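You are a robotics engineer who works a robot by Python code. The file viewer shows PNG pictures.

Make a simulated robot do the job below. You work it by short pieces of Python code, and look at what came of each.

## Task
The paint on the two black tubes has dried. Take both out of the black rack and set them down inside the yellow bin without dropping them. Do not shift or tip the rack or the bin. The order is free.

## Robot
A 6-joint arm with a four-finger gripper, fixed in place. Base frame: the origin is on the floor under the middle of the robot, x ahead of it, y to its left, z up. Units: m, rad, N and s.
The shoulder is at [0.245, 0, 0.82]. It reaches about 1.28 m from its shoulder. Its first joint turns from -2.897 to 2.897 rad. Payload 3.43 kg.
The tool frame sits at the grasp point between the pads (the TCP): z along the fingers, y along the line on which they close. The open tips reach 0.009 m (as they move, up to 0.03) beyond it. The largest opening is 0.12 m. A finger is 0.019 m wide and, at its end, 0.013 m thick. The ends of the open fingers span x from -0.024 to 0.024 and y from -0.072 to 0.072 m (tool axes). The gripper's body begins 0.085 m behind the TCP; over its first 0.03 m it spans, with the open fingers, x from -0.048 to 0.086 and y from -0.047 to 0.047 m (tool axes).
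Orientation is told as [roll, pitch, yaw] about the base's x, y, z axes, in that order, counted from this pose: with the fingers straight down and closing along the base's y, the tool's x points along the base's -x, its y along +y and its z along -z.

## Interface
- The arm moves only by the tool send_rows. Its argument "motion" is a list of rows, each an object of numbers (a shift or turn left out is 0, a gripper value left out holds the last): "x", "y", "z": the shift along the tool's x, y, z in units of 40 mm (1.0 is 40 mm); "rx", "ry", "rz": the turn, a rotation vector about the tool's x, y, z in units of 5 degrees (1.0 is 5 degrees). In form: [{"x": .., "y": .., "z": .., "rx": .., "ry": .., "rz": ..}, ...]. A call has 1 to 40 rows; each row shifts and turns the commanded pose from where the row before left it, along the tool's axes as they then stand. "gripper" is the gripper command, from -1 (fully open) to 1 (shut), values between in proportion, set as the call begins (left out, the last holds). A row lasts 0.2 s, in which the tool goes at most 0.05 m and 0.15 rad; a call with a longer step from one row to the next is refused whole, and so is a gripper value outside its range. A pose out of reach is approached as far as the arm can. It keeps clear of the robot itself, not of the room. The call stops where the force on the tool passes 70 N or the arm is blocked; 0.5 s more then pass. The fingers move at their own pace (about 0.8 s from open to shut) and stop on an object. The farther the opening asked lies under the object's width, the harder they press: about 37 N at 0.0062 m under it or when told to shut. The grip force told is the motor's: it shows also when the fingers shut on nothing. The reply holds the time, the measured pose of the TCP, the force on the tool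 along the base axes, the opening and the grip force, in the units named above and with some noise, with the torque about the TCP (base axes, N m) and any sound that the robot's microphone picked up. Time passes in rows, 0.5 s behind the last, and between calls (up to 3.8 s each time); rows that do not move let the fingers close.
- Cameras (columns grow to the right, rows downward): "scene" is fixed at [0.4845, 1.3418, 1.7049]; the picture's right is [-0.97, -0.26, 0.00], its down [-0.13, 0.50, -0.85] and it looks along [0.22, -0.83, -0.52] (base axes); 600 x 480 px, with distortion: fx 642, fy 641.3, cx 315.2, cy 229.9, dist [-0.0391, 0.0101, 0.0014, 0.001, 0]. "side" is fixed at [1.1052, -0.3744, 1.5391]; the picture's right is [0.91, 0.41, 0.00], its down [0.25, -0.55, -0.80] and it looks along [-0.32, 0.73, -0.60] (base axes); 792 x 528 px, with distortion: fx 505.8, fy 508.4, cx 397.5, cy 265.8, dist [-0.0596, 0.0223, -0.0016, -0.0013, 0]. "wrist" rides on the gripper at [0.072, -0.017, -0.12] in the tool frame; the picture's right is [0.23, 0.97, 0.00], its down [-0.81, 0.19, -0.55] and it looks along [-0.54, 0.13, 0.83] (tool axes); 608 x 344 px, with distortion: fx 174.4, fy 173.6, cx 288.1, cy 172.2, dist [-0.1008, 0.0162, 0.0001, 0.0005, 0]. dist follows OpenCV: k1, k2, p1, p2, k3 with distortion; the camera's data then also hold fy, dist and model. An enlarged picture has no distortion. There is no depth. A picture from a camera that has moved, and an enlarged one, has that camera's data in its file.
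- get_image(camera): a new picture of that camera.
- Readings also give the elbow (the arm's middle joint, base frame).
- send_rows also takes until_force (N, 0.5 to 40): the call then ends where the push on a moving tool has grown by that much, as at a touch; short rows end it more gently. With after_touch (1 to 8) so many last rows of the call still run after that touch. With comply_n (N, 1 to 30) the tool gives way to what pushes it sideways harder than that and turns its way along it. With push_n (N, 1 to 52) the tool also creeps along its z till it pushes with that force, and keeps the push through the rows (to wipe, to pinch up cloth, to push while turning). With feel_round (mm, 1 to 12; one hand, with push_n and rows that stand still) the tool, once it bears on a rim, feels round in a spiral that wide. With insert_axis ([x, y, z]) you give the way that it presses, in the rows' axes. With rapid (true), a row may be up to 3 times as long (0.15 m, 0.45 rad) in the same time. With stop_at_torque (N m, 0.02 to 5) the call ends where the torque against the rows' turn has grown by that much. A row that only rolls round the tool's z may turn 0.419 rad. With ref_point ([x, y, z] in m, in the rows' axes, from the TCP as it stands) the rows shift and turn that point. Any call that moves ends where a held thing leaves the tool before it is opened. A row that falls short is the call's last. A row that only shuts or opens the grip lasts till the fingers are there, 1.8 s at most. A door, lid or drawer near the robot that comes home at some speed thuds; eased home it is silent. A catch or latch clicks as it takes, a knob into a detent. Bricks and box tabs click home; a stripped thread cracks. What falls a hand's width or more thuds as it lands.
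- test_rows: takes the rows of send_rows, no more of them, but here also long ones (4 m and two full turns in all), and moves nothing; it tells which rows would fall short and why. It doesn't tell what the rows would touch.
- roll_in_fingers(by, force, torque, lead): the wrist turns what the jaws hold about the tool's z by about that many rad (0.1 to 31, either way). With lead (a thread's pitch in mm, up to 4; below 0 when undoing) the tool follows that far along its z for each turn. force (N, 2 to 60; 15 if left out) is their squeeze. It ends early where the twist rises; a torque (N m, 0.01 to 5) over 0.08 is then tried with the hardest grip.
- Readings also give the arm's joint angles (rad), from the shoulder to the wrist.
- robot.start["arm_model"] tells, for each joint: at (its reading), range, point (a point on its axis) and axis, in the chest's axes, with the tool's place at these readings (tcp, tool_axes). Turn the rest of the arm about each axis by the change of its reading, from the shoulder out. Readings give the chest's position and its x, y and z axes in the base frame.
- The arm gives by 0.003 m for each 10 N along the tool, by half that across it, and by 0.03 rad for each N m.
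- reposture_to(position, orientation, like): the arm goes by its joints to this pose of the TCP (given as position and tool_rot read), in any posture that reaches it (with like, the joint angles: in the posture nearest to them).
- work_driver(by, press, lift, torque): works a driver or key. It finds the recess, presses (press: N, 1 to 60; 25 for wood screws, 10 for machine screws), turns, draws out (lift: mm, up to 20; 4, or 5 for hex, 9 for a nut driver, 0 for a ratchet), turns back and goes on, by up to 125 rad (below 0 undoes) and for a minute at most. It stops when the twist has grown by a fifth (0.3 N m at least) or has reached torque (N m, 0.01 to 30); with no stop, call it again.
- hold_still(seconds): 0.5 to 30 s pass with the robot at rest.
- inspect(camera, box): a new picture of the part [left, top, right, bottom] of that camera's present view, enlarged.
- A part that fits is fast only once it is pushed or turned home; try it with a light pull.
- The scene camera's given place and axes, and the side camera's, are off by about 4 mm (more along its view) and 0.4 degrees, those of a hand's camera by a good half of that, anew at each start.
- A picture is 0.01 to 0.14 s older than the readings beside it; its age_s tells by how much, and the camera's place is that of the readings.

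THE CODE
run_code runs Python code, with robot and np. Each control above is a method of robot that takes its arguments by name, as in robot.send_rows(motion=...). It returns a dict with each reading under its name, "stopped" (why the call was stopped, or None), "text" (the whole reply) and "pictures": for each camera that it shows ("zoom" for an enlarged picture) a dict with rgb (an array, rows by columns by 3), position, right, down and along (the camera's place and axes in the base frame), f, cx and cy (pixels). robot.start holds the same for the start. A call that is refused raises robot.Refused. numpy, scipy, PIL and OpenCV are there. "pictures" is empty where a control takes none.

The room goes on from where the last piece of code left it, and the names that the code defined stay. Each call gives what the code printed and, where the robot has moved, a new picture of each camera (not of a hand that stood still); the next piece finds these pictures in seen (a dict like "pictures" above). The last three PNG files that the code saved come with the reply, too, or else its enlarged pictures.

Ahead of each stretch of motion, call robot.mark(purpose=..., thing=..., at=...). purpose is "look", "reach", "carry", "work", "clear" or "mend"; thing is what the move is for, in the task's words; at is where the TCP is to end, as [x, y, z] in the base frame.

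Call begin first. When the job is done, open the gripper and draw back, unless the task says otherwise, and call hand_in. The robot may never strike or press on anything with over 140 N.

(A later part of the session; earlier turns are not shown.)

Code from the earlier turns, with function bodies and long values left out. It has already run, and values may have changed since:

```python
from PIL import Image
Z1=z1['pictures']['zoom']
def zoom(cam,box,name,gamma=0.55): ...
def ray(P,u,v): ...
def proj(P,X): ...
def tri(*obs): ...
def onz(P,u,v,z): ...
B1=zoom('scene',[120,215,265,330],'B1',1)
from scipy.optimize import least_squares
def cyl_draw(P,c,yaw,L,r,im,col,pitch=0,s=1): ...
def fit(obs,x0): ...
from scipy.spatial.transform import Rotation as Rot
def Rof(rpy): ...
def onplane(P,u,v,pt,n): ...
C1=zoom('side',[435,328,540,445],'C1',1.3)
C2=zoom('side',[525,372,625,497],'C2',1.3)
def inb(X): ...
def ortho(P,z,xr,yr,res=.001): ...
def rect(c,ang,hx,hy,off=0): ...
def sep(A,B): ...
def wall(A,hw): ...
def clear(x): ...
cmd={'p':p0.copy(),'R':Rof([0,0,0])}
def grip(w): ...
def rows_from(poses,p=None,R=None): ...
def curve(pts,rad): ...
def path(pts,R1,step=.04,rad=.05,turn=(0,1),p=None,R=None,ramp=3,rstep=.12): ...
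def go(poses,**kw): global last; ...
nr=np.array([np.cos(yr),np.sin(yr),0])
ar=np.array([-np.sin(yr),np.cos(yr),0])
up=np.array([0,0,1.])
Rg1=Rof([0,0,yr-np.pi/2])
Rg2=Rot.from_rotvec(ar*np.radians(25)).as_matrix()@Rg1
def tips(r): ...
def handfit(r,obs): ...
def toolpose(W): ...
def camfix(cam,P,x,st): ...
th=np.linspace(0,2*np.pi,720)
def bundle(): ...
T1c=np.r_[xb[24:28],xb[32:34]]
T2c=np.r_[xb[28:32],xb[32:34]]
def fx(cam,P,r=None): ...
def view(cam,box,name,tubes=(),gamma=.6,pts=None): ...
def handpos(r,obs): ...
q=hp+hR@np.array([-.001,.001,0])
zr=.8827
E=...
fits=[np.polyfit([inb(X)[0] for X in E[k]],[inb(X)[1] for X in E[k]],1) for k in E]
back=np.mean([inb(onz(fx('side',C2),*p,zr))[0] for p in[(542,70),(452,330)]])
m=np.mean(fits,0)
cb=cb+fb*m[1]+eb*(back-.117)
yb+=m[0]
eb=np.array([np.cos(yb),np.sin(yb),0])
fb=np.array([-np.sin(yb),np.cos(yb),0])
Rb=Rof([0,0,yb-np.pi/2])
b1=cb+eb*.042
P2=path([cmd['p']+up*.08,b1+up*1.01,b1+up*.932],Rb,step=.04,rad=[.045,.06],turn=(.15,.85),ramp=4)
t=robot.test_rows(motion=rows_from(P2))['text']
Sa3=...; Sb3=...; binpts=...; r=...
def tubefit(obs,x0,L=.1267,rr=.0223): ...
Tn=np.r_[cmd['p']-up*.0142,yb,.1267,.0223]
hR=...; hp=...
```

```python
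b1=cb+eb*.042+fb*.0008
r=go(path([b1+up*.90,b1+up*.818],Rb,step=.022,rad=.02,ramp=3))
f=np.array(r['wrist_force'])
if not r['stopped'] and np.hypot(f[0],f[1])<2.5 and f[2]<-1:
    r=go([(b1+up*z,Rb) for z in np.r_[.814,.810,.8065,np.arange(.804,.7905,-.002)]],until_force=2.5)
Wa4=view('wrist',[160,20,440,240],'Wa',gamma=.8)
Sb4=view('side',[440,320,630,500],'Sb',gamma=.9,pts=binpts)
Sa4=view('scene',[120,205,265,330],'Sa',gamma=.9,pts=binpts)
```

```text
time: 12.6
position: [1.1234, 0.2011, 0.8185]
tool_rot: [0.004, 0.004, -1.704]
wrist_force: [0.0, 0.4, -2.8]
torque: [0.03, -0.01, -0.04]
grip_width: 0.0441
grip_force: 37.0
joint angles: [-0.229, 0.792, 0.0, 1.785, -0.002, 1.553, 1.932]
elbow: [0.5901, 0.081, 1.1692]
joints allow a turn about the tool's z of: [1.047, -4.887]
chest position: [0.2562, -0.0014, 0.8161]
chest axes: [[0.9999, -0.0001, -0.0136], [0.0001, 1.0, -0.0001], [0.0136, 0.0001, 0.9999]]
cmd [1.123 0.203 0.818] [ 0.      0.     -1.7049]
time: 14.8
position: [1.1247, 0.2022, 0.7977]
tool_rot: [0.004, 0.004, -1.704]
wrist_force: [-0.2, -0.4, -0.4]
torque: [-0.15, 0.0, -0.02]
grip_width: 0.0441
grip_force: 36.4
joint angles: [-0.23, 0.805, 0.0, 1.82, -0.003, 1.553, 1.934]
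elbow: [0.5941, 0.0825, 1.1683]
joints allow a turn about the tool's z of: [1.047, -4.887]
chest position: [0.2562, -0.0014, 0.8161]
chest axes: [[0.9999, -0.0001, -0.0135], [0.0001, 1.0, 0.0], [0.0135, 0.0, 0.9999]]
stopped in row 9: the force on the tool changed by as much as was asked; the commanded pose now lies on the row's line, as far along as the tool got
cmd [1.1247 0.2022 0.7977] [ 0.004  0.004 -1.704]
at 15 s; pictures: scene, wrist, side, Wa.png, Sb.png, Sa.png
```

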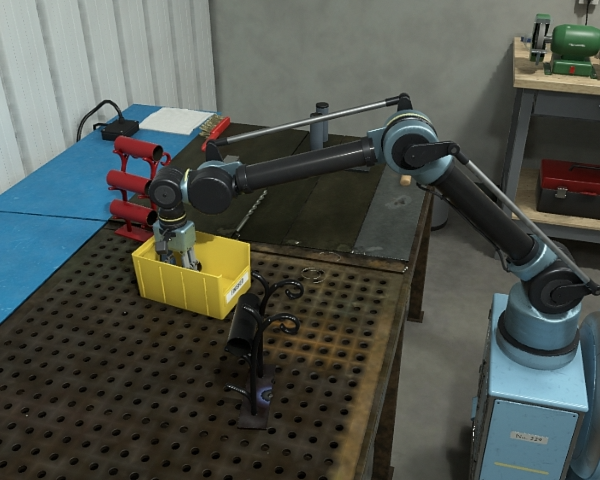

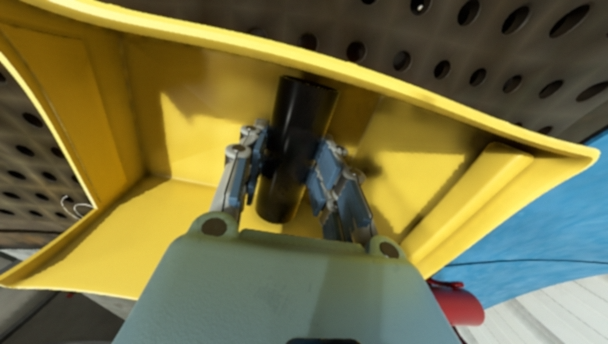

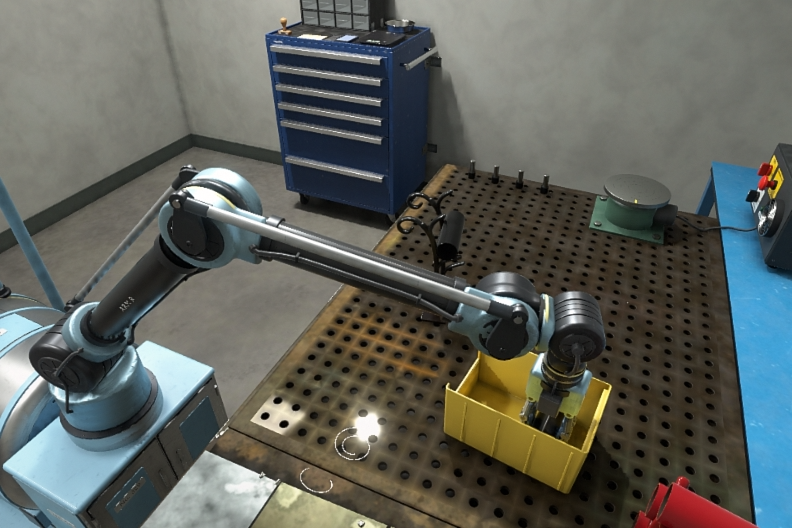

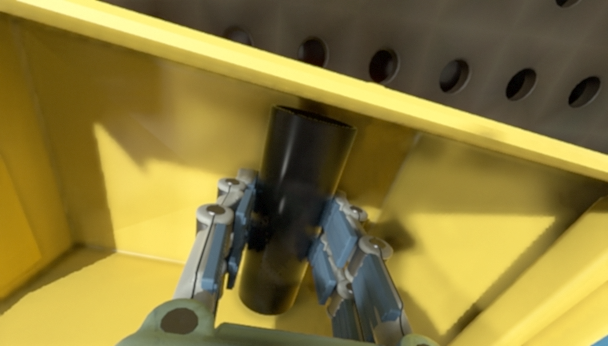

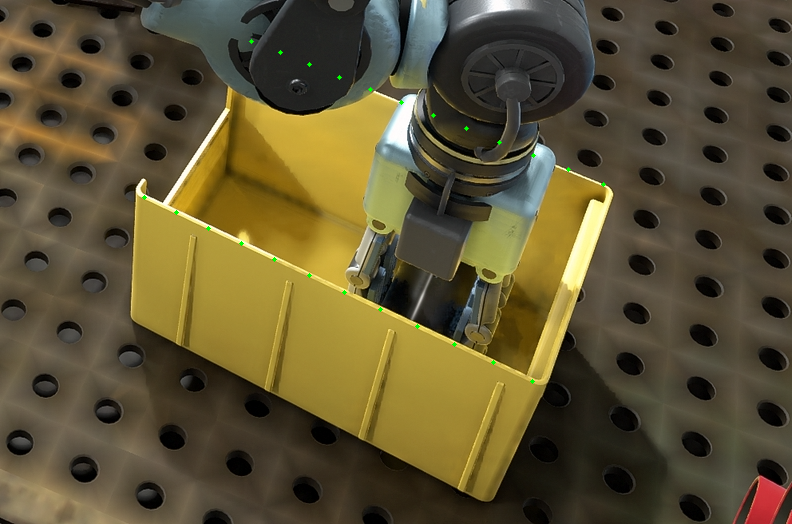

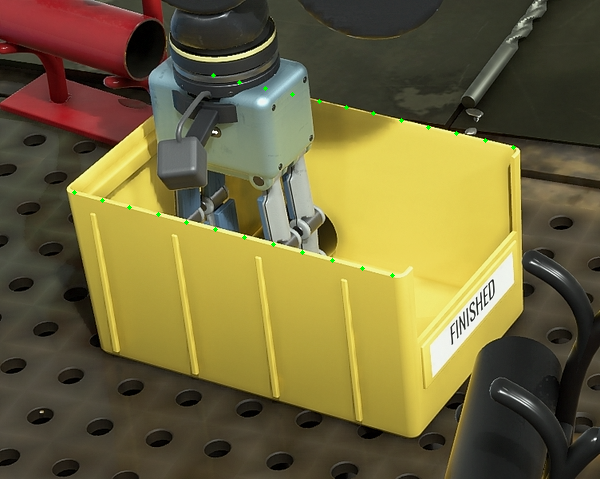

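```python
cmd['p']=np.r_[b1[:2],.7975];cmd['R']=Rb.copy()
robot.mark(purpose='clear',thing='upper black tube',at=(b1+up*.93).tolist())
r=go([(cmd['p'],Rb)]*2,gripper=grip(.062))
Wa4=view('wrist',[160,20,440,240],'Wa',gamma=.8)
prof=np.array([(-.017,-.17),(-.017,-.05),(-.028,0),(-.04,.03),(-.045,.045),(-.033,.065),(-.012,.076)])
hook=np.array([(-.017,-.055),(-.005,-.033),(.01,-.026),(.027,-.018)]);curl=np.array([(-.04,.03),(-.06,.055),(-.09,.068),(-.11,.055)])
RK=np.array([T2c[:3]+nr*(a+(b-a)*t)[0]+up*(a+(b-a)*t)[1]+ar*s for pl in(prof,hook,curl) for a,b in zip(pl[:-1],pl[1:]) for t in np.linspace(0,1,6) for s in(-.05,.05)])
Sa4=view('scene',[210,260,320,400],'Sa',(T2c,),pts=RK)
def clearance(poses,w,tube=False):
    B=[((-.026,w/2,-.09),(.026,w/2+.022,.005)),((-.026,-w/2-.022,-.09),(.026,-w/2,.005)),((-.024,w/2,0),(.024,w/2+.014,.031)),((-.024,-w/2-.014,0),(.024,-w/2,.031)),((-.048,-.047,-.25),(.095,.047,-.085))];out=[]
    for p,R in poses:
        X=(RK-p)@R;d=min(np.linalg.norm(np.maximum(0,np.maximum(np.array(a)-X,X-np.array(b))),axis=1).min() for a,b in B)
        if tube: d=min(d,np.hypot(np.maximum(0,abs(X[:,0])-.0635),np.maximum(0,np.hypot(X[:,1],X[:,2]-.015)-.0223)).min())
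        out.append(d-.0055)
    return np.array(out)
g2=T2c[:3]-Rg2[:,2]*.0145
P3=path([b1+up*1.0,g2-Rg2[:,2]*.13+nr*.025,g2-Rg2[:,2]*.05,g2],Rg2,step=.04,rad=[.06,.05,.02],turn=(.25,.78),ramp=5)
print(len(P3),clearance(P3,.062));print(np.array([p for p,R in P3]));print(robot.test_rows(motion=rows_from(P3))['text'])
```

```text
time: 15.6
position: [1.1246, 0.2019, 0.7972]
tool_rot: [0.004, 0.004, -1.704]
wrist_force: [0.2, -0.9, -0.1]
mean force: [-0.06, 0.02, -0.4]
torque: [-0.03, 0.01, 0.02]
grip_width: 0.0622
grip_force: 0.1
joint angles: [-0.229, 0.805, 0.0, 1.82, -0.002, 1.553, 1.932]
elbow: [0.5941, 0.0825, 1.1683]
joints allow a turn about the tool's z of: [1.047, -4.887]
chest position: [0.2561, -0.0014, 0.8161]
chest axes: [[0.9999, -0.0001, -0.0135], [0.0001, 1.0, 0.0], [0.0135, 0.0, 0.9999]]
cmd [1.123  0.203  0.7975] [ 0.      0.     -1.7049]
22 [0.252  0.252  0.252  0.2536 0.2602 0.2725 0.2765 0.2588 0.2255 0.1931
 0.164  0.1333 0.1028 0.0798 0.0674 0.0553 0.0316 0.0206 0.0185 0.0185
 0.0185 0.0185]
[[1.123  0.203  0.803 ]
 [1.123  0.203  0.8164]
 [1.123  0.203  0.8376]
 [1.123  0.203  0.8667]
 [1.123  0.203  0.9036]
 [1.1229 0.203  0.943 ]
 [1.1177 0.2111 0.9806]
 [1.1018 0.2359 1.0056]
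 [1.0813 0.2679 1.0152]
 [1.0604 0.3004 1.0228]
 [1.0396 0.3328 1.0303]
 [1.0187 0.3653 1.0379]
 [0.9979 0.3978 1.0455]
 [0.9771 0.4302 1.0531]
 [0.9562 0.4627 1.0607]
 [0.9323 0.4933 1.0632]
 [0.9027 0.5057 1.043 ]
 [0.8797 0.5015 1.0145]
 [0.8639 0.4983 0.9903]
 [0.8548 0.4964 0.9712]
 [0.8493 0.4953 0.9591]
 [0.847  0.4948 0.9541]]
would fall short: row 14, 15, 16 (row 14: the arm is stretched; short by 0.029 m and 0.052 rad; another posture of the arm reaches the last pose)
at 16 s; pictures: scene, wrist, side, Wa.png, Sa.png
```

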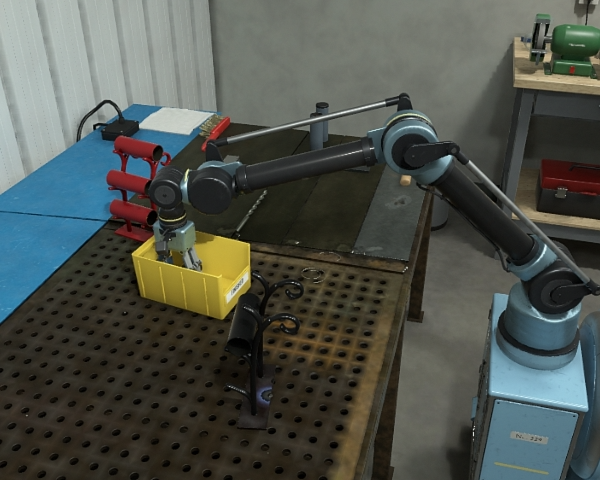

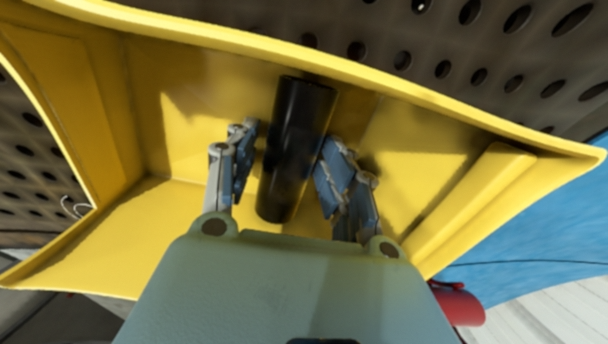

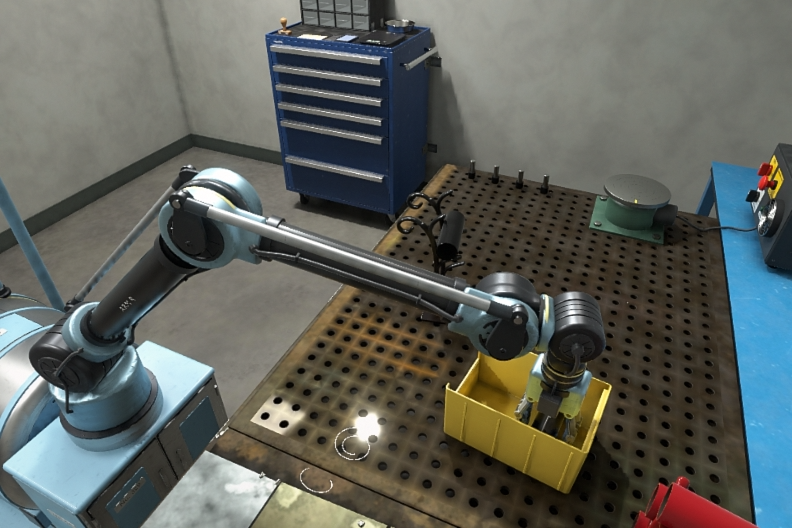

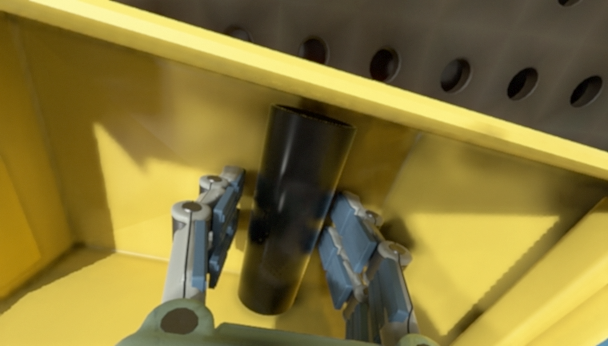

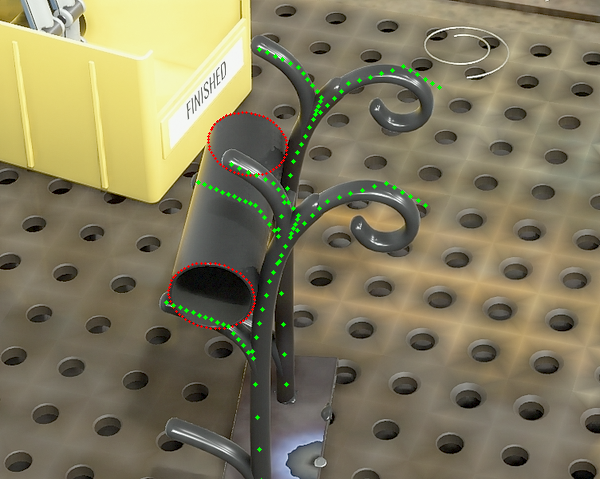

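```python
def stretch(poses): return np.array([np.linalg.norm(p-R[:,2]*.243-np.array([.245,0,.82])) for p,R in poses])
Rg2=Rot.from_rotvec(ar*np.radians(14)).as_matrix()@Rg1
g2=T2c[:3]-Rg2[:,2]*.0145
P3=path([b1+up*.985,g2+nr*.075+up*.085,g2-Rg2[:,2]*.045,g2],Rg2,step=.04,rad=[.055,.045,.015],turn=(.27,.85),ramp=5)
def dense(poses,k=4):
    out=[]
    for (p,R),(q,Q) in zip(poses[:-1],poses[1:]):
        rv=Rot.from_matrix(R.T@Q).as_rotvec();out+=[(p+(q-p)*t,R@Rot.from_rotvec(rv*t).as_matrix()) for t in np.arange(1,k+1)/k]
    return out
def tubeclear(poses,w):
    out=[]
    for p,R in poses:
        X=(T2c[:3]+np.outer(np.linspace(-.063,.063,15),ar)-p)@R
        out.append(min(np.linalg.norm(np.maximum(0,np.maximum(np.array(a)-X,X-np.array(b))),axis=1).min() for a,b in[((-.024,w/2,-.05),(.024,w/2+.014,.031)),((-.024,-w/2-.014,-.05),(.024,-w/2,.031))])-.0223)
    return np.array(out)
print(len(P3),clearance(dense(P3),.066).min(),stretch(P3).max(),tubeclear(P3,.066)[-9:]);print(robot.test_rows(motion=rows_from(P3))['text'])
b2=cb-eb*.042+fb*.0005
P4=path([g2+up*.028+nr*.010,g2+nr*.085+up*.058,b2+up*.99,b2+up*.932],Rb,step=.035,rad=[.015,.035,.04],turn=(.2,.85),ramp=5,p=g2,R=Rg2)
print(len(P4),clearance(P4,.045,True),stretch(P4).max());print(np.array([p for p,R in P3]))
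```

```text
21 0.018499999999999905 0.9975638428642876 [0.0735 0.0643 0.0606 0.0502 0.0277 0.0173 0.0108 0.0107 0.0107]
every row is in reach
18 [0.002  0.0089 0.0185 0.0227 0.0407 0.0541 0.0613 0.0668 0.0822 0.1008
 0.1242 0.1519 0.1758 0.1975 0.2055 0.2052 0.2046 0.2036] 0.989972691775149
[[1.123  0.203  0.8031]
 [1.123  0.203  0.8166]
 [1.123  0.203  0.838 ]
 [1.123  0.203  0.8674]
 [1.123  0.203  0.9047]
 [1.1224 0.2039 0.9444]
 [1.1123 0.2189 0.9787]
 [1.0921 0.2491 0.9933]
 [1.0702 0.2818 0.9992]
 [1.0484 0.3144 1.005 ]
 [1.0265 0.3471 1.0109]
 [1.0047 0.3797 1.0167]
 [0.9828 0.4123 1.0226]
 [0.961  0.445  1.0285]
 [0.939  0.4775 1.0342]
 [0.9088 0.5017 1.0309]
 [0.8767 0.5009 1.0129]
 [0.8553 0.4965 0.9939]
 [0.8489 0.4952 0.9735]
 [0.8457 0.4946 0.9604]
 [0.8444 0.4943 0.955 ]]
at 16 s; pictures: scene, wrist, side
```

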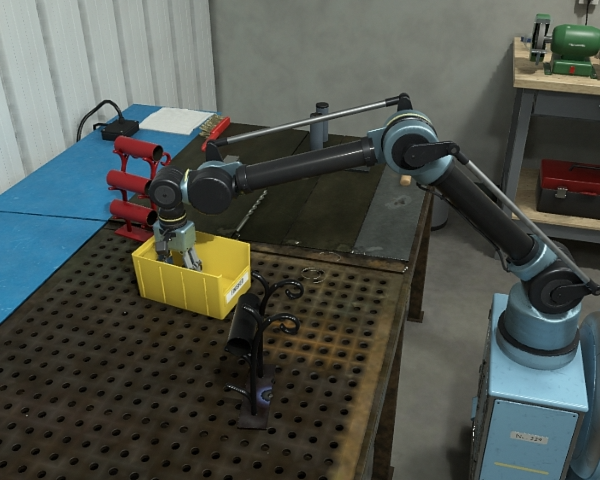

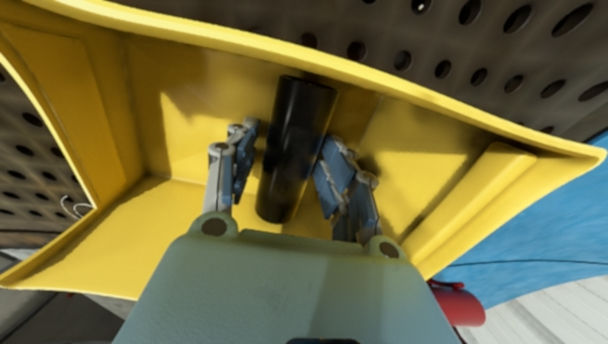

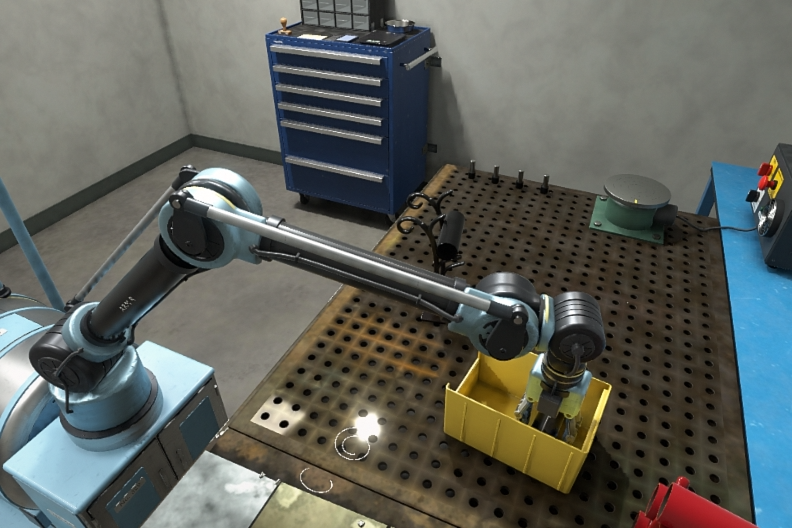

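```python
def lagged(poses,p,R,tau=.25):
    D=dense([(p,R)]+poses+[poses[-1]]*3,8);out=[];a=1-np.exp(-.025/tau)
    for q,Q in D:
        p=p+(q-p)*a;R=R@Rot.from_rotvec(Rot.from_matrix(R.T@Q).as_rotvec()*a).as_matrix();out.append((p,R))
    return out
def path2(pts,R1,steps,rad,turn,p=None,R=None):
    p=cmd['p'] if p is None else p;R=cmd['R'] if R is None else R
    C=curve([p]+list(pts),rad);s=np.r_[0,np.cumsum(np.linalg.norm(np.diff(C,axis=0),axis=1))];L=s[-1]
    rv=Rot.from_matrix(R.T@R1).as_rotvec();head,v,tail=steps;rest=L-sum(head)-sum(tail);n=int(np.ceil(rest/v))
    u=np.cumsum(list(head)+[rest/n]*n+list(tail))/L
    return [(np.array([np.interp(x*L,s,C[:,k]) for k in range(3)]),R@Rot.from_rotvec(rv*np.clip((x-turn[0])/(turn[1]-turn[0]),0,1)).as_matrix()) for x in u]
top=b1+up*.94
P3=path2([g2+nr*.055+up*.108,g2-Rg2[:,2]*.068,g2],Rg2,([.012,.025,.036],.042,[.034,.028,.023,.02,.018,.016,.014,.012,.009,.005]),[.035,.02],(0,.85),p=top,R=Rb)
ok=True
for D in(dense(P3),lagged(P3,top,Rb)):
    c1,c2=clearance(D,.066).min(),tubeclear(D,.066).min();print(c1,c2);ok&=c1>.013 and c2>.007
t=robot.test_rows(motion=rows_from([(top,Rb)]+P3))['text'];print(len(P3),stretch(P3).max(),t)
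if ok and t.startswith('every'):
    r=go(path([top],Rb,step=.04,ramp=2.5))
    robot.mark(purpose='reach',thing='lower black tube',at=g2.tolist())
    r=go(P3,gripper=grip(.066))
    Wa5=view('wrist',[190,25,410,235],'Wa',(T2c,),pts=tips(r))
    Sa5=view('scene',[195,255,300,365],'Sa',(T2c,),pts=tips(r))
    Sb5=view('side',[410,170,500,275],'Sb',(T2c,),pts=tips(r))
```

```text
0.018499999999999905 0.010699999999999876
0.013211517897364524 0.010347648664226848
20 0.9900719332635909 every row is in reach
time: 17.1
position: [1.1239, 0.2028, 0.9426]
tool_rot: [0.002, 0.004, -1.704]
wrist_force: [-1.1, -0.1, 0.2]
torque: [-0.02, 0.0, 0.02]
grip_width: 0.0622
grip_force: 0.0
joint angles: [-0.23, 0.766, 0.0, 1.522, -0.002, 1.555, 1.934]
elbow: [0.5813, 0.0813, 1.1806]
joints allow a turn about the tool's z of: [1.047, -4.887]
chest position: [0.2561, -0.0014, 0.8161]
chest axes: [[0.9999, 0.0, -0.0134], [0.0, 1.0, 0.0], [0.0134, 0.0, 0.9999]]
cmd [1.123 0.203 0.94 ] [ 0.      0.     -1.7049]
time: 21.5
position: [0.8464, 0.494, 0.9572]
tool_rot: [-0.242, 0.001, -1.372]
wrist_force: [-0.7, -0.3, -0.2]
torque: [0.01, 0.0, -0.04]
grip_width: 0.0659
grip_force: 0.0
joint angles: [-0.668, 0.588, 0.0, 1.637, 0.103, 1.773, 2.051]
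elbow: [0.4608, 0.1735, 1.2373]
joints allow a turn about the tool's z of: [0.873, -5.061]
chest position: [0.256, -0.0014, 0.8161]
chest axes: [[0.9999, 0.0, -0.0134], [0.0, 1.0, -0.0001], [0.0134, 0.0001, 0.9999]]
cmd [0.8444 0.4943 0.955 ] [-0.2443  0.     -1.3695]
at 21 s; pictures: scene, wrist, side, Wa.png, Sa.png, Sb.png
```

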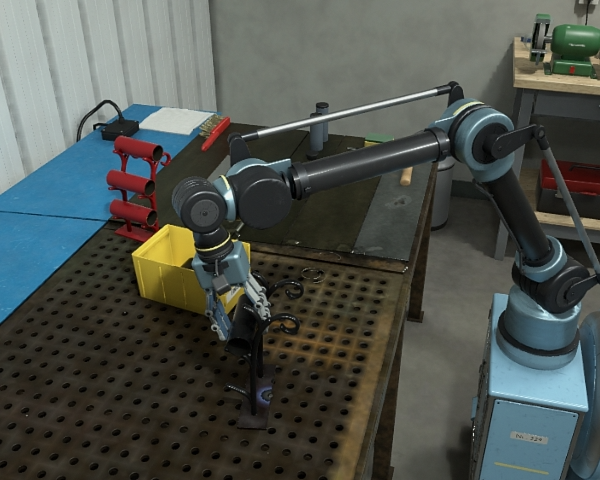

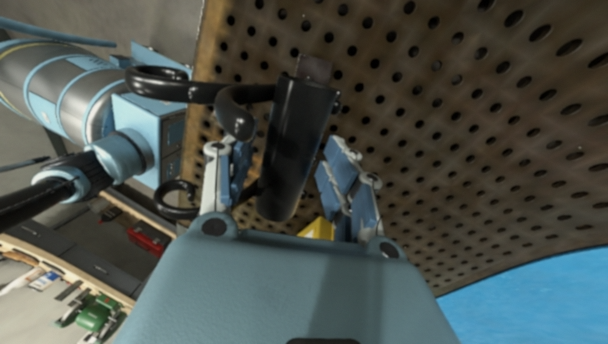

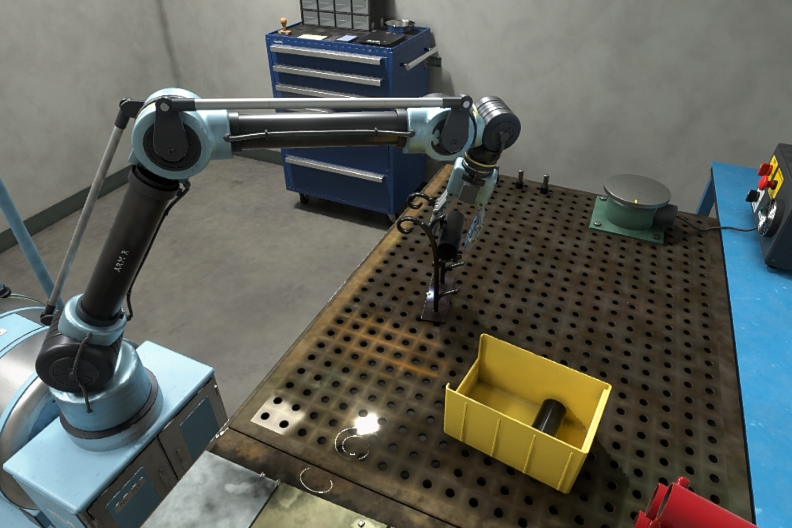

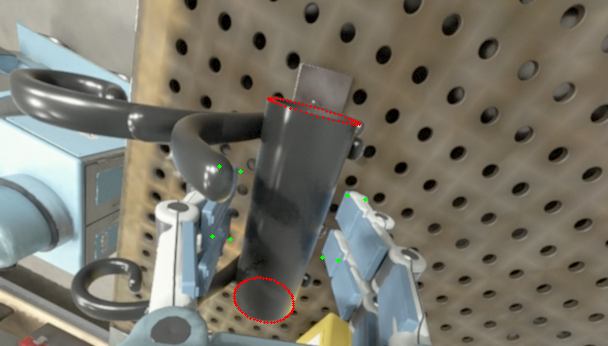

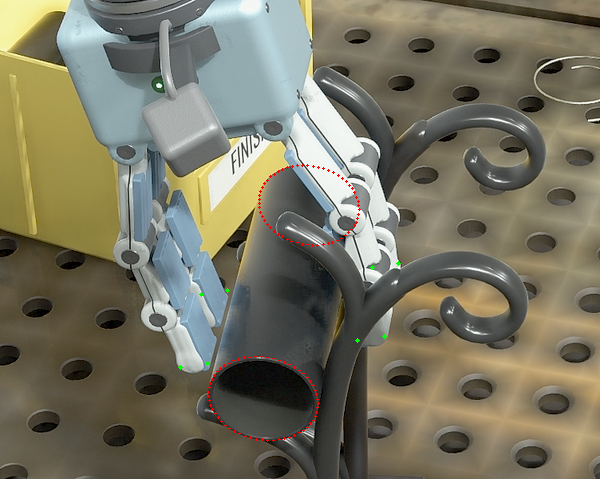

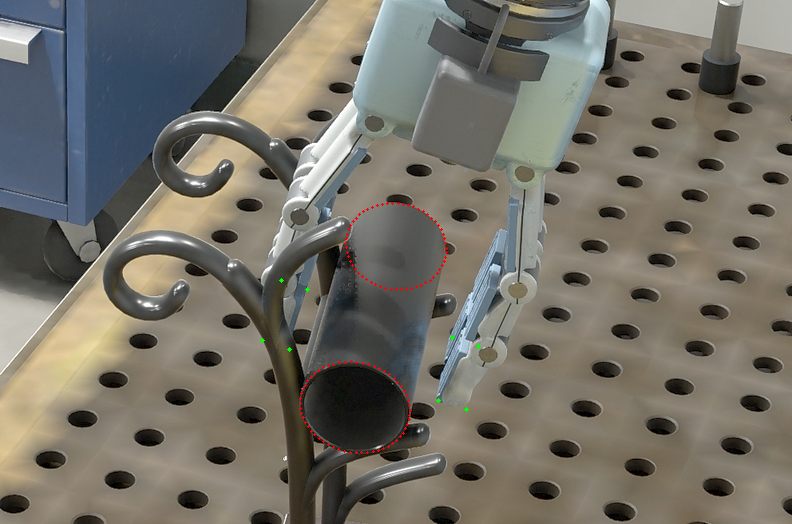

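```python
hp,hR=handpos(r,[(Sa5,1,[(127,152),(274,128),(129,257),(346,222),(158,320),None]),(Sb5,-1,[(524,174),(374,124),(518,290),(299,217),(488,355),None])])
d=hR.T@(T2c[:3]-hp);print(d)
if np.abs(d[:2]).max()<.003:
    cmd['p']=hp.copy()
    r=go([(g2,Rg2)]*3,gripper=grip(.036))
    Wa5=view('wrist',[190,25,410,235],'Wa',(T2c,))
    Sa5=view('scene',[195,255,300,365],'Sa',(T2c,))
    Sb5=view('side',[440,320,630,500],'Sb',(np.r_[b1[:2],.7835,yb,.1267,.0223],),gamma=.9,pts=binpts)
```

```text
[0.8452 0.4956 0.9574 0.0662] [-0.6 -0.1 -0.1 -0.1  1.9 -0.6  0.8  0.7 -1.   0.2  0.3  0.1 -0.4 -0.5
 -0.6  0.   0.5 -0.4  1.3  0.8  0.2]
[-0.0012 -0.0005  0.0171]
time: 22.1
position: [0.8447, 0.4949, 0.9538]
tool_rot: [-0.244, 0.001, -1.372]
wrist_force: [0.5, 1.2, 2.8]
mean force: [0.81, 1.28, 2.31]
torque: [-0.07, -0.09, 0.0]
grip_width: 0.0447
grip_force: 29.8
joint angles: [-0.668, 0.586, 0.0, 1.644, 0.105, 1.775, 2.051]
elbow: [0.4634, 0.1719, 1.2355]
joints allow a turn about the tool's z of: [0.873, -5.061]
chest position: [0.256, -0.0014, 0.8161]
chest axes: [[0.9999, 0.0, -0.0133], [0.0, 1.0, -0.0001], [0.0133, 0.0001, 0.9999]]
cmd [0.8444 0.4943 0.955 ] [-0.2443  0.     -1.3695]
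at 22 s; pictures: scene, wrist, side, Wa.png, Sa.png, Sb.png
```

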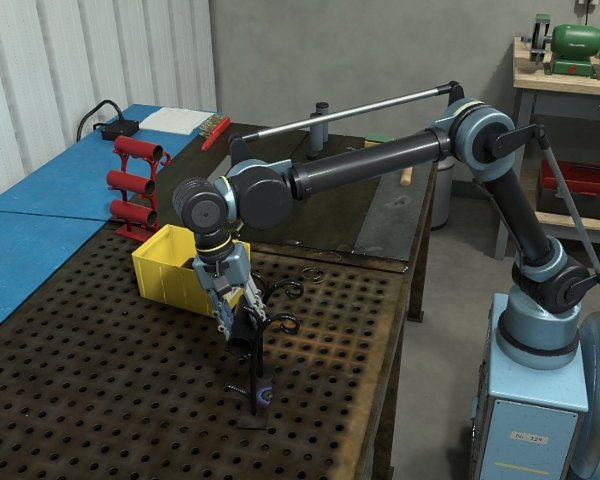

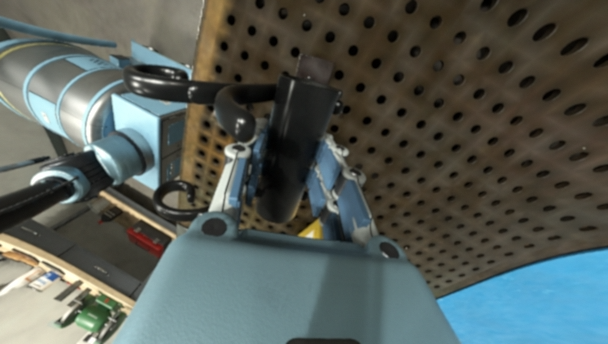

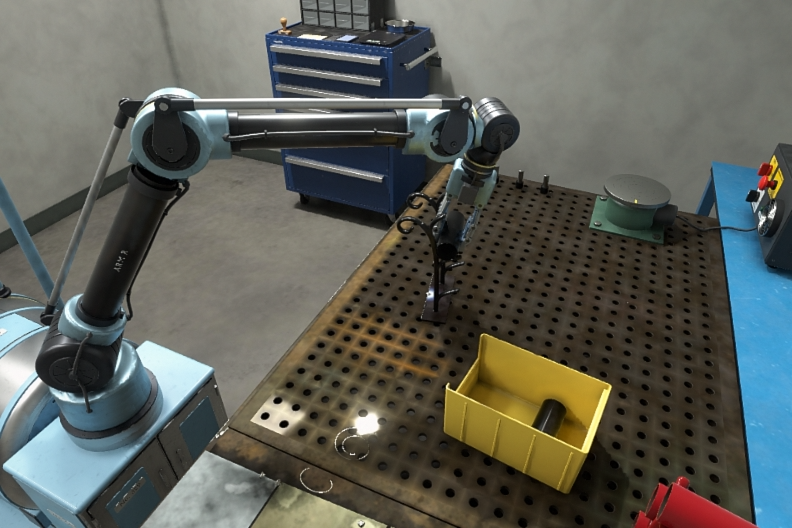

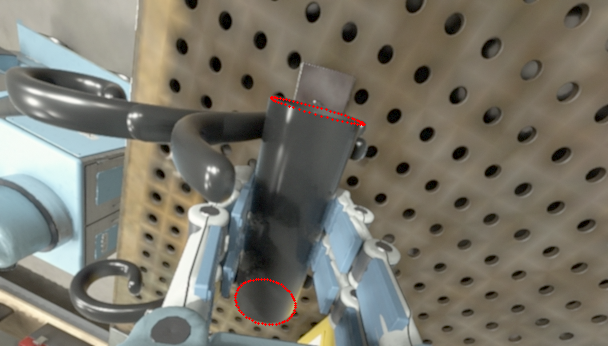

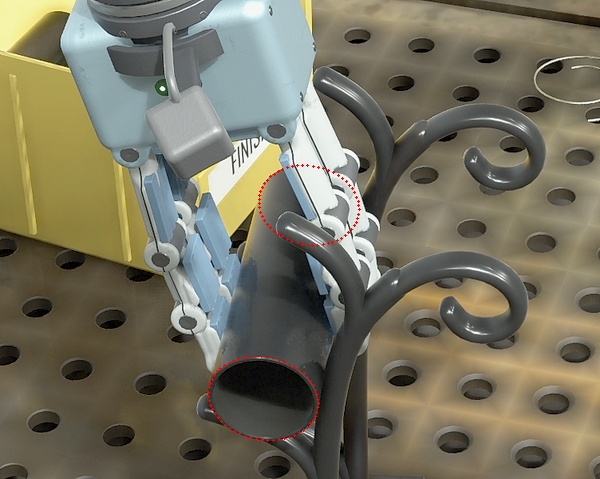

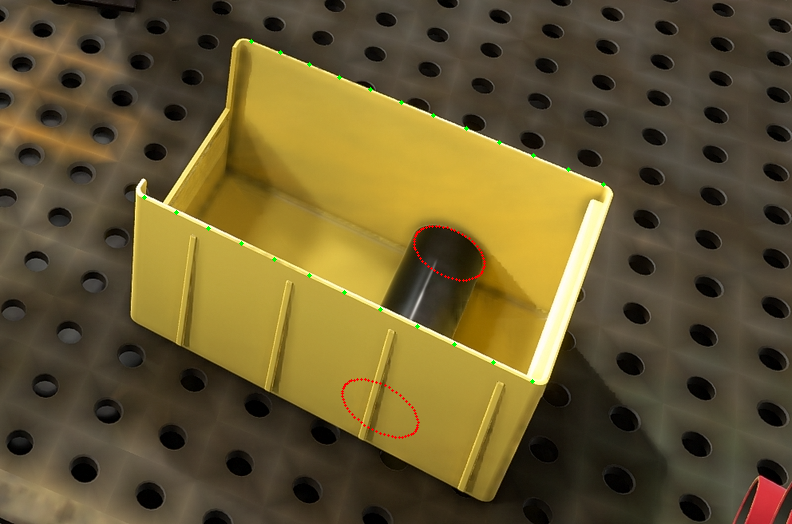

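```python
b2=cb-eb*.042+fb*.0006
P4=path2([g2+up*.028+nr*.010,g2+nr*.09+up*.058,b2+up*.99,b2+up*.932],Rb,([.003,.007,.012,.018,.024,.03],.038,[.03,.022,.014,.006]),[.015,.035,.04],(.2,.85))
c=clearance(lagged(P4,g2,Rg2),.045,True);print(len(P4),c[::4][:20],stretch(P4).max())
t=robot.test_rows(motion=rows_from(P4))['text'];print(t)
if t.startswith('every') and c[40:].min()>.015:
    robot.mark(purpose='carry',thing='lower black tube',at=(b2+up*.798).tolist())
    r=go(P4)
    Tn=np.r_[cmd['p']-up*.0145,yb,.1267,.0223];Tn[:3]-=fb*.0006
    Sa4=view('scene',[170,200,260,280],'Sa',(Tn,),gamma=.5,pts=binpts)
    Sb4=view('side',[465,320,555,415],'Sb',(Tn,),gamma=.5,pts=binpts)
    Wa4=view('wrist',[250,40,370,110],'Wa',(Tn,),gamma=.8,pts=binpts)
```

```text
18 [-0.0004 -0.0001  0.0004  0.0011  0.0022  0.004   0.0067  0.0112  0.0139
  0.0168  0.0188  0.0212  0.0262  0.0313  0.0375  0.0438  0.0505  0.0565
  0.0617  0.0638] 0.9933101422359366
every row is in reach
time: 26.2
position: [1.0393, 0.2139, 0.9301]
tool_rot: [0.0, -0.001, -1.705]
wrist_force: [0.4, -0.6, -2.9]
torque: [-0.01, 0.01, -0.03]
grip_width: 0.0447
grip_force: 30.0
joint angles: [-0.267, 0.569, 0.0, 1.688, -0.003, 1.557, 1.976]
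elbow: [0.5025, 0.072, 1.2396]
joints allow a turn about the tool's z of: [1.047, -4.887]
chest position: [0.2562, -0.0014, 0.8161]
chest axes: [[0.9999, 0.0, -0.0135], [0.0, 1.0, -0.0001], [0.0135, 0.0001, 0.9999]]
cmd [1.0397 0.214  0.932 ] [ 0.      0.     -1.7049]
at 26 s; pictures: scene, wrist, side, Sa.png, Sb.png, Wa.png
```

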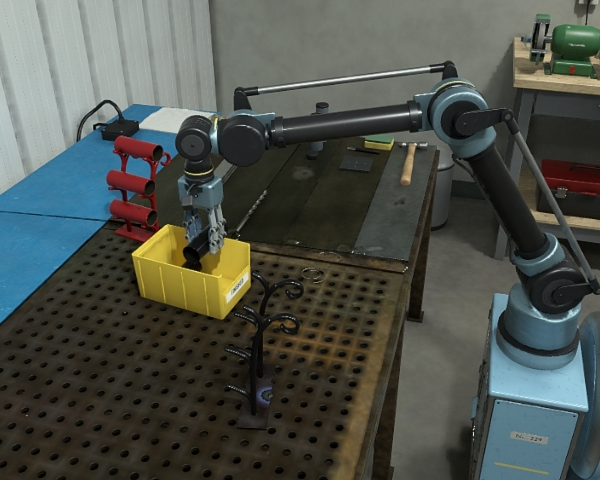

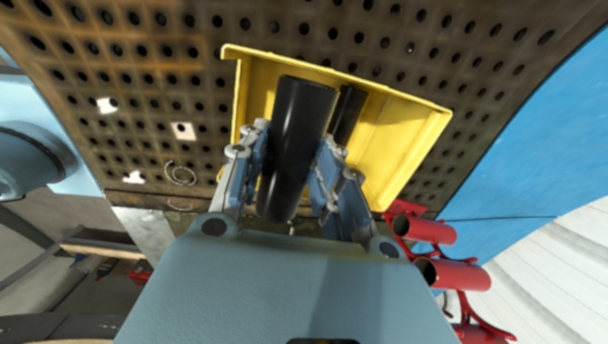

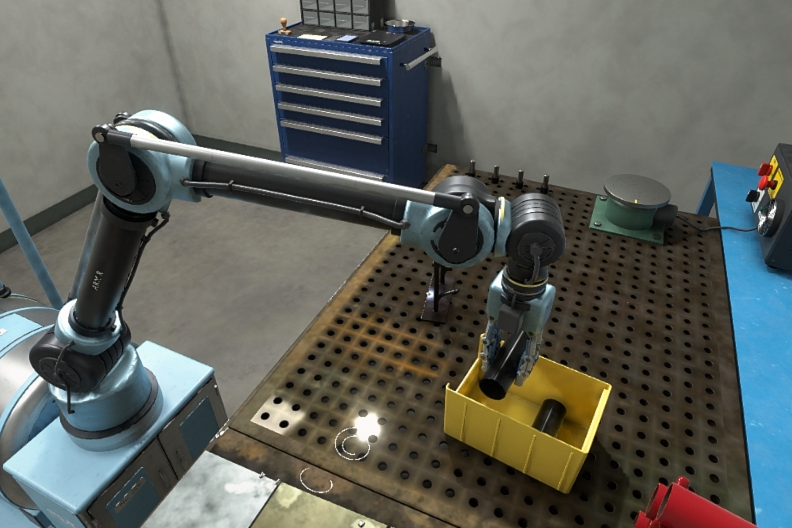

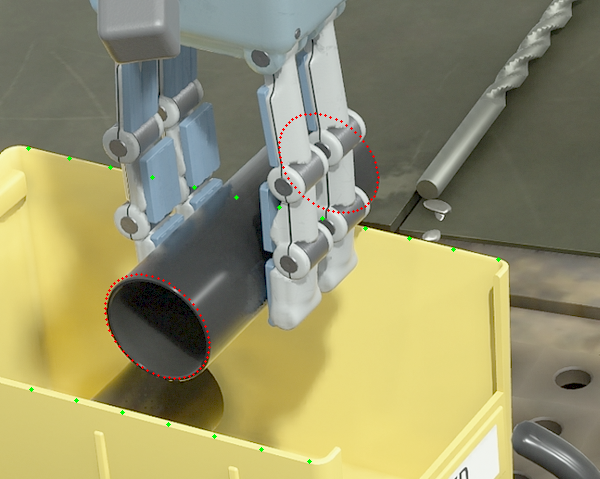

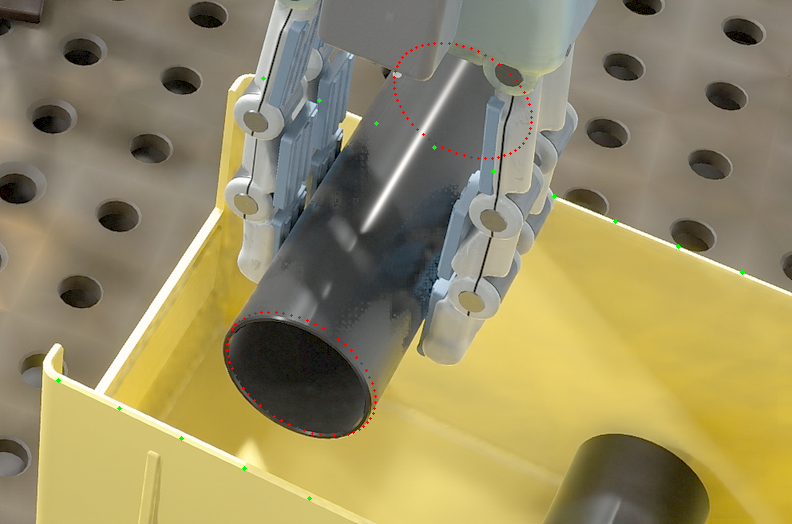

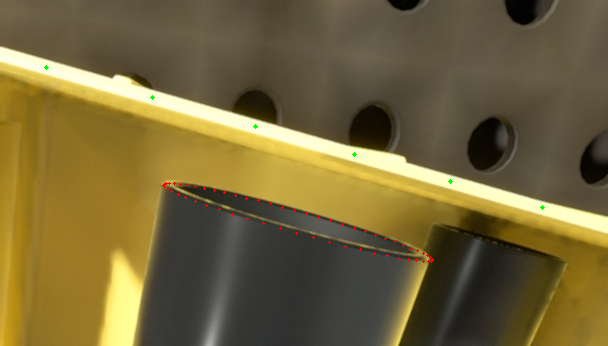

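```python
b2=cb-eb*.042+fb*.0012
r=go(path([b2+up*.90,b2+up*.814],Rb,step=.022,rad=.02,ramp=3))
f=np.array(r['wrist_force'])
if not r['stopped'] and np.hypot(f[0],f[1])<2.5 and f[2]<-1:
    r=go([(b2+up*z,Rb) for z in np.r_[.810,.8065,np.arange(.804,.7905,-.002)]],until_force=2.5)
Wa4=view('wrist',[160,20,440,240],'Wa',gamma=.8)
Sb4=view('side',[440,320,630,500],'Sb',gamma=.9,pts=binpts)
```

```text
time: 28.2
position: [1.0397, 0.2144, 0.8125]
tool_rot: [0.0, -0.001, -1.705]
wrist_force: [0.0, 0.6, -2.1]
torque: [-0.03, 0.02, 0.01]
grip_width: 0.0447
grip_force: 29.2
joint angles: [-0.267, 0.632, 0.0, 1.922, -0.003, 1.557, 1.976]
elbow: [0.5274, 0.0778, 1.2232]
joints allow a turn about the tool's z of: [1.047, -4.887]
chest position: [0.2562, -0.0014, 0.8161]
chest axes: [[0.9999, 0.0, -0.0135], [0.0, 1.0, -0.0001], [0.0135, 0.0001, 0.9999]]
cmd [1.0398 0.2146 0.814 ] [ 0.      0.     -1.7049]
time: 30.0
position: [1.041, 0.2137, 0.7987]
tool_rot: [0.0, 0.001, -1.705]
wrist_force: [0.5, -0.6, -1.7]
torque: [0.06, -0.02, -0.02]
grip_width: 0.0447
grip_force: 30.1
joint angles: [-0.267, 0.642, 0.0, 1.948, -0.002, 1.557, 1.974]
elbow: [0.5322, 0.077, 1.2208]
joints allow a turn about the tool's z of: [1.047, -4.887]
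chest position: [0.2561, -0.0014, 0.8161]
chest axes: [[0.9999, 0.0, -0.0135], [0.0, 1.0, 0.0], [0.0135, 0.0, 0.9999]]
stopped in row 6: the force on the tool changed by as much as was asked; the commanded pose now lies on the row's line, as far along as the tool got
cmd [1.041  0.2137 0.7987] [ 0.     0.001 -1.705]
at 30 s; pictures: scene, wrist, side, Wa.png, Sb.png
```

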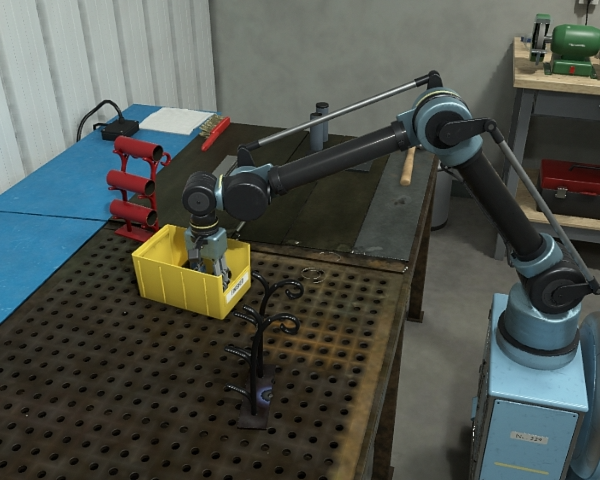

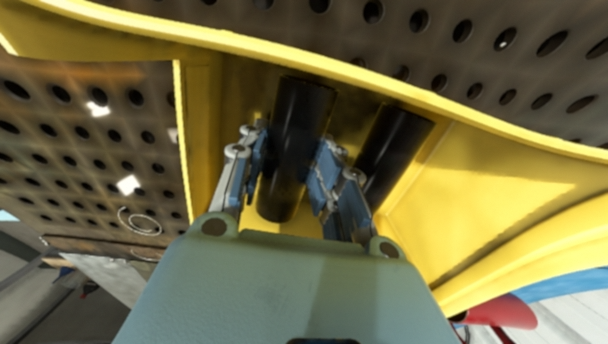

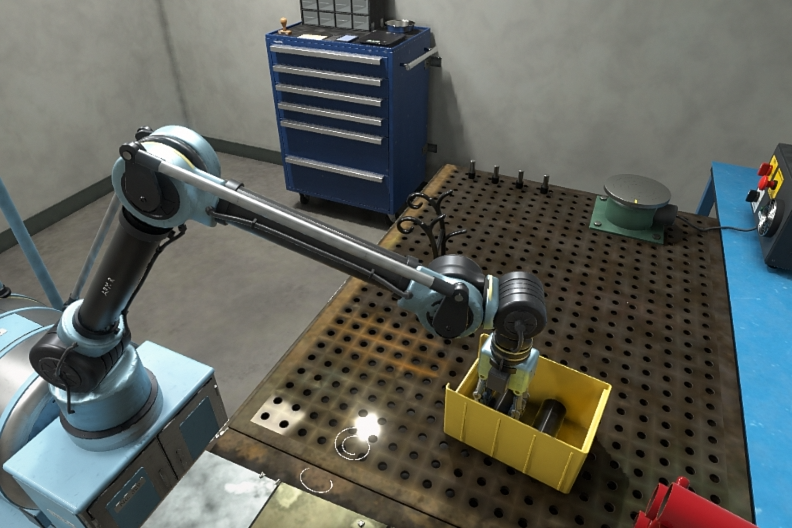

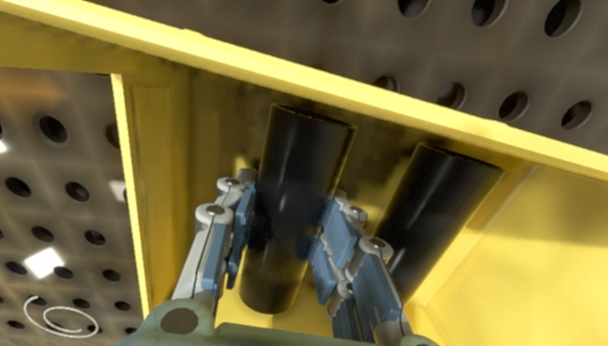

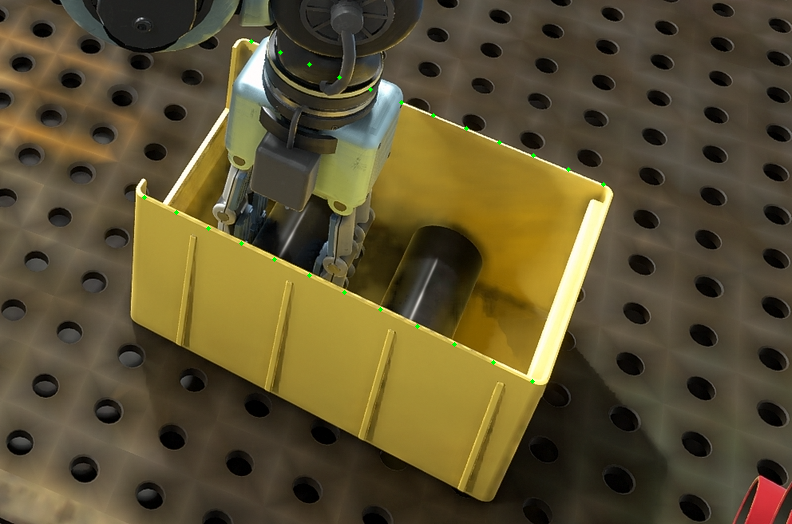

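```python
cmd['p']=np.r_[b2[:2],.7987];cmd['R']=Rb.copy()
end=b2+up*1.07-eb*.06
robot.mark(purpose='clear',thing='lower black tube',at=end.tolist())
r=go([(cmd['p']-up*.0005,Rb)]*2,gripper=grip(.062))
if r['grip_width']>.058:
    r=go(path([b2+up*.93],Rb,step=.04,ramp=2.5))
    r=go(path([b2+up*.99,end],Rb,step=.045,rad=.05,ramp=2),gripper=-1)
Ta=np.r_[b1[:2],.7835,yb,.1267,.0223];Tb=np.r_[b2[:2],.7835,yb,.1267,.0223]
Wa4=view('wrist',[200,25,420,185],'Wa',(Ta,Tb),gamma=.8)
Sb4=view('side',[440,320,630,500],'Sb',(Ta,Tb),gamma=.9,pts=binpts)
Zf=robot.inspect(camera='scene',box=[200,245,330,440])['pictures']['zoom']
Image.fromarray((255*(np.hstack([Z1['rgb'][:,150:450],Zf['rgb'][:,150:450],(Z1['rgb'][:,150:450]/2+Zf['rgb'][:,150:450]/2)])/255.)**.6).astype(np.uint8)).save('cmp.png')
```

```text
time: 30.7
position: [1.0398, 0.2142, 0.7982]
tool_rot: [0.0, 0.001, -1.705]
wrist_force: [-0.3, 0.1, -0.2]
torque: [-0.01, 0.05, -0.01]
grip_width: 0.0618
grip_force: 0.0
joint angles: [-0.267, 0.644, 0.0, 1.95, -0.002, 1.557, 1.976]
elbow: [0.5353, 0.0797, 1.2173]
joints allow a turn about the tool's z of: [1.047, -4.887]
chest position: [0.2561, -0.0014, 0.8161]
chest axes: [[0.9999, 0.0, -0.0134], [0.0, 1.0, 0.0], [0.0134, 0.0, 0.9999]]
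cmd [1.0398 0.2146 0.7982] [ 0.      0.     -1.7049]
time: 32.4
position: [1.0377, 0.214, 0.9286]
tool_rot: [0.0, 0.001, -1.705]
wrist_force: [-0.4, 0.3, -0.2]
torque: [-0.03, 0.0, -0.01]
grip_width: 0.0618
grip_force: 0.0
joint angles: [-0.267, 0.567, 0.0, 1.693, -0.002, 1.559, 1.976]
elbow: [0.5008, 0.0719, 1.24]
joints allow a turn about the tool's z of: [1.047, -4.887]
chest position: [0.256, -0.0014, 0.8161]
chest axes: [[0.9999, 0.0, -0.0134], [0.0, 1.0, 0.0], [0.0134, 0.0, 0.9999]]
cmd [1.0398 0.2146 0.93  ] [ 0.      0.     -1.7049]
time: 34.1
position: [0.9782, 0.2234, 1.0703]
tool_rot: [-0.002, 0.001, -1.705]
wrist_force: [-0.2, -0.4, -0.8]
torque: [0.02, 0.01, -0.04]
grip_width: 0.1201
grip_force: 0.1
joint angles: [-0.3, 0.44, 0.0, 1.445, -0.002, 1.559, 2.009]
elbow: [0.4456, 0.0648, 1.27]
joints allow a turn about the tool's z of: [0.873, -4.887]
chest position: [0.2561, -0.0013, 0.8161]
chest axes: [[0.9999, 0.0, -0.0134], [0.0, 1.0, -0.0001], [0.0134, 0.0001, 0.9999]]
cmd [0.9803 0.2226 1.07  ] [ 0.      0.     -1.7049]
at 34 s; pictures: scene, wrist, side, Wa.png, Sb.png, cmp.png
```

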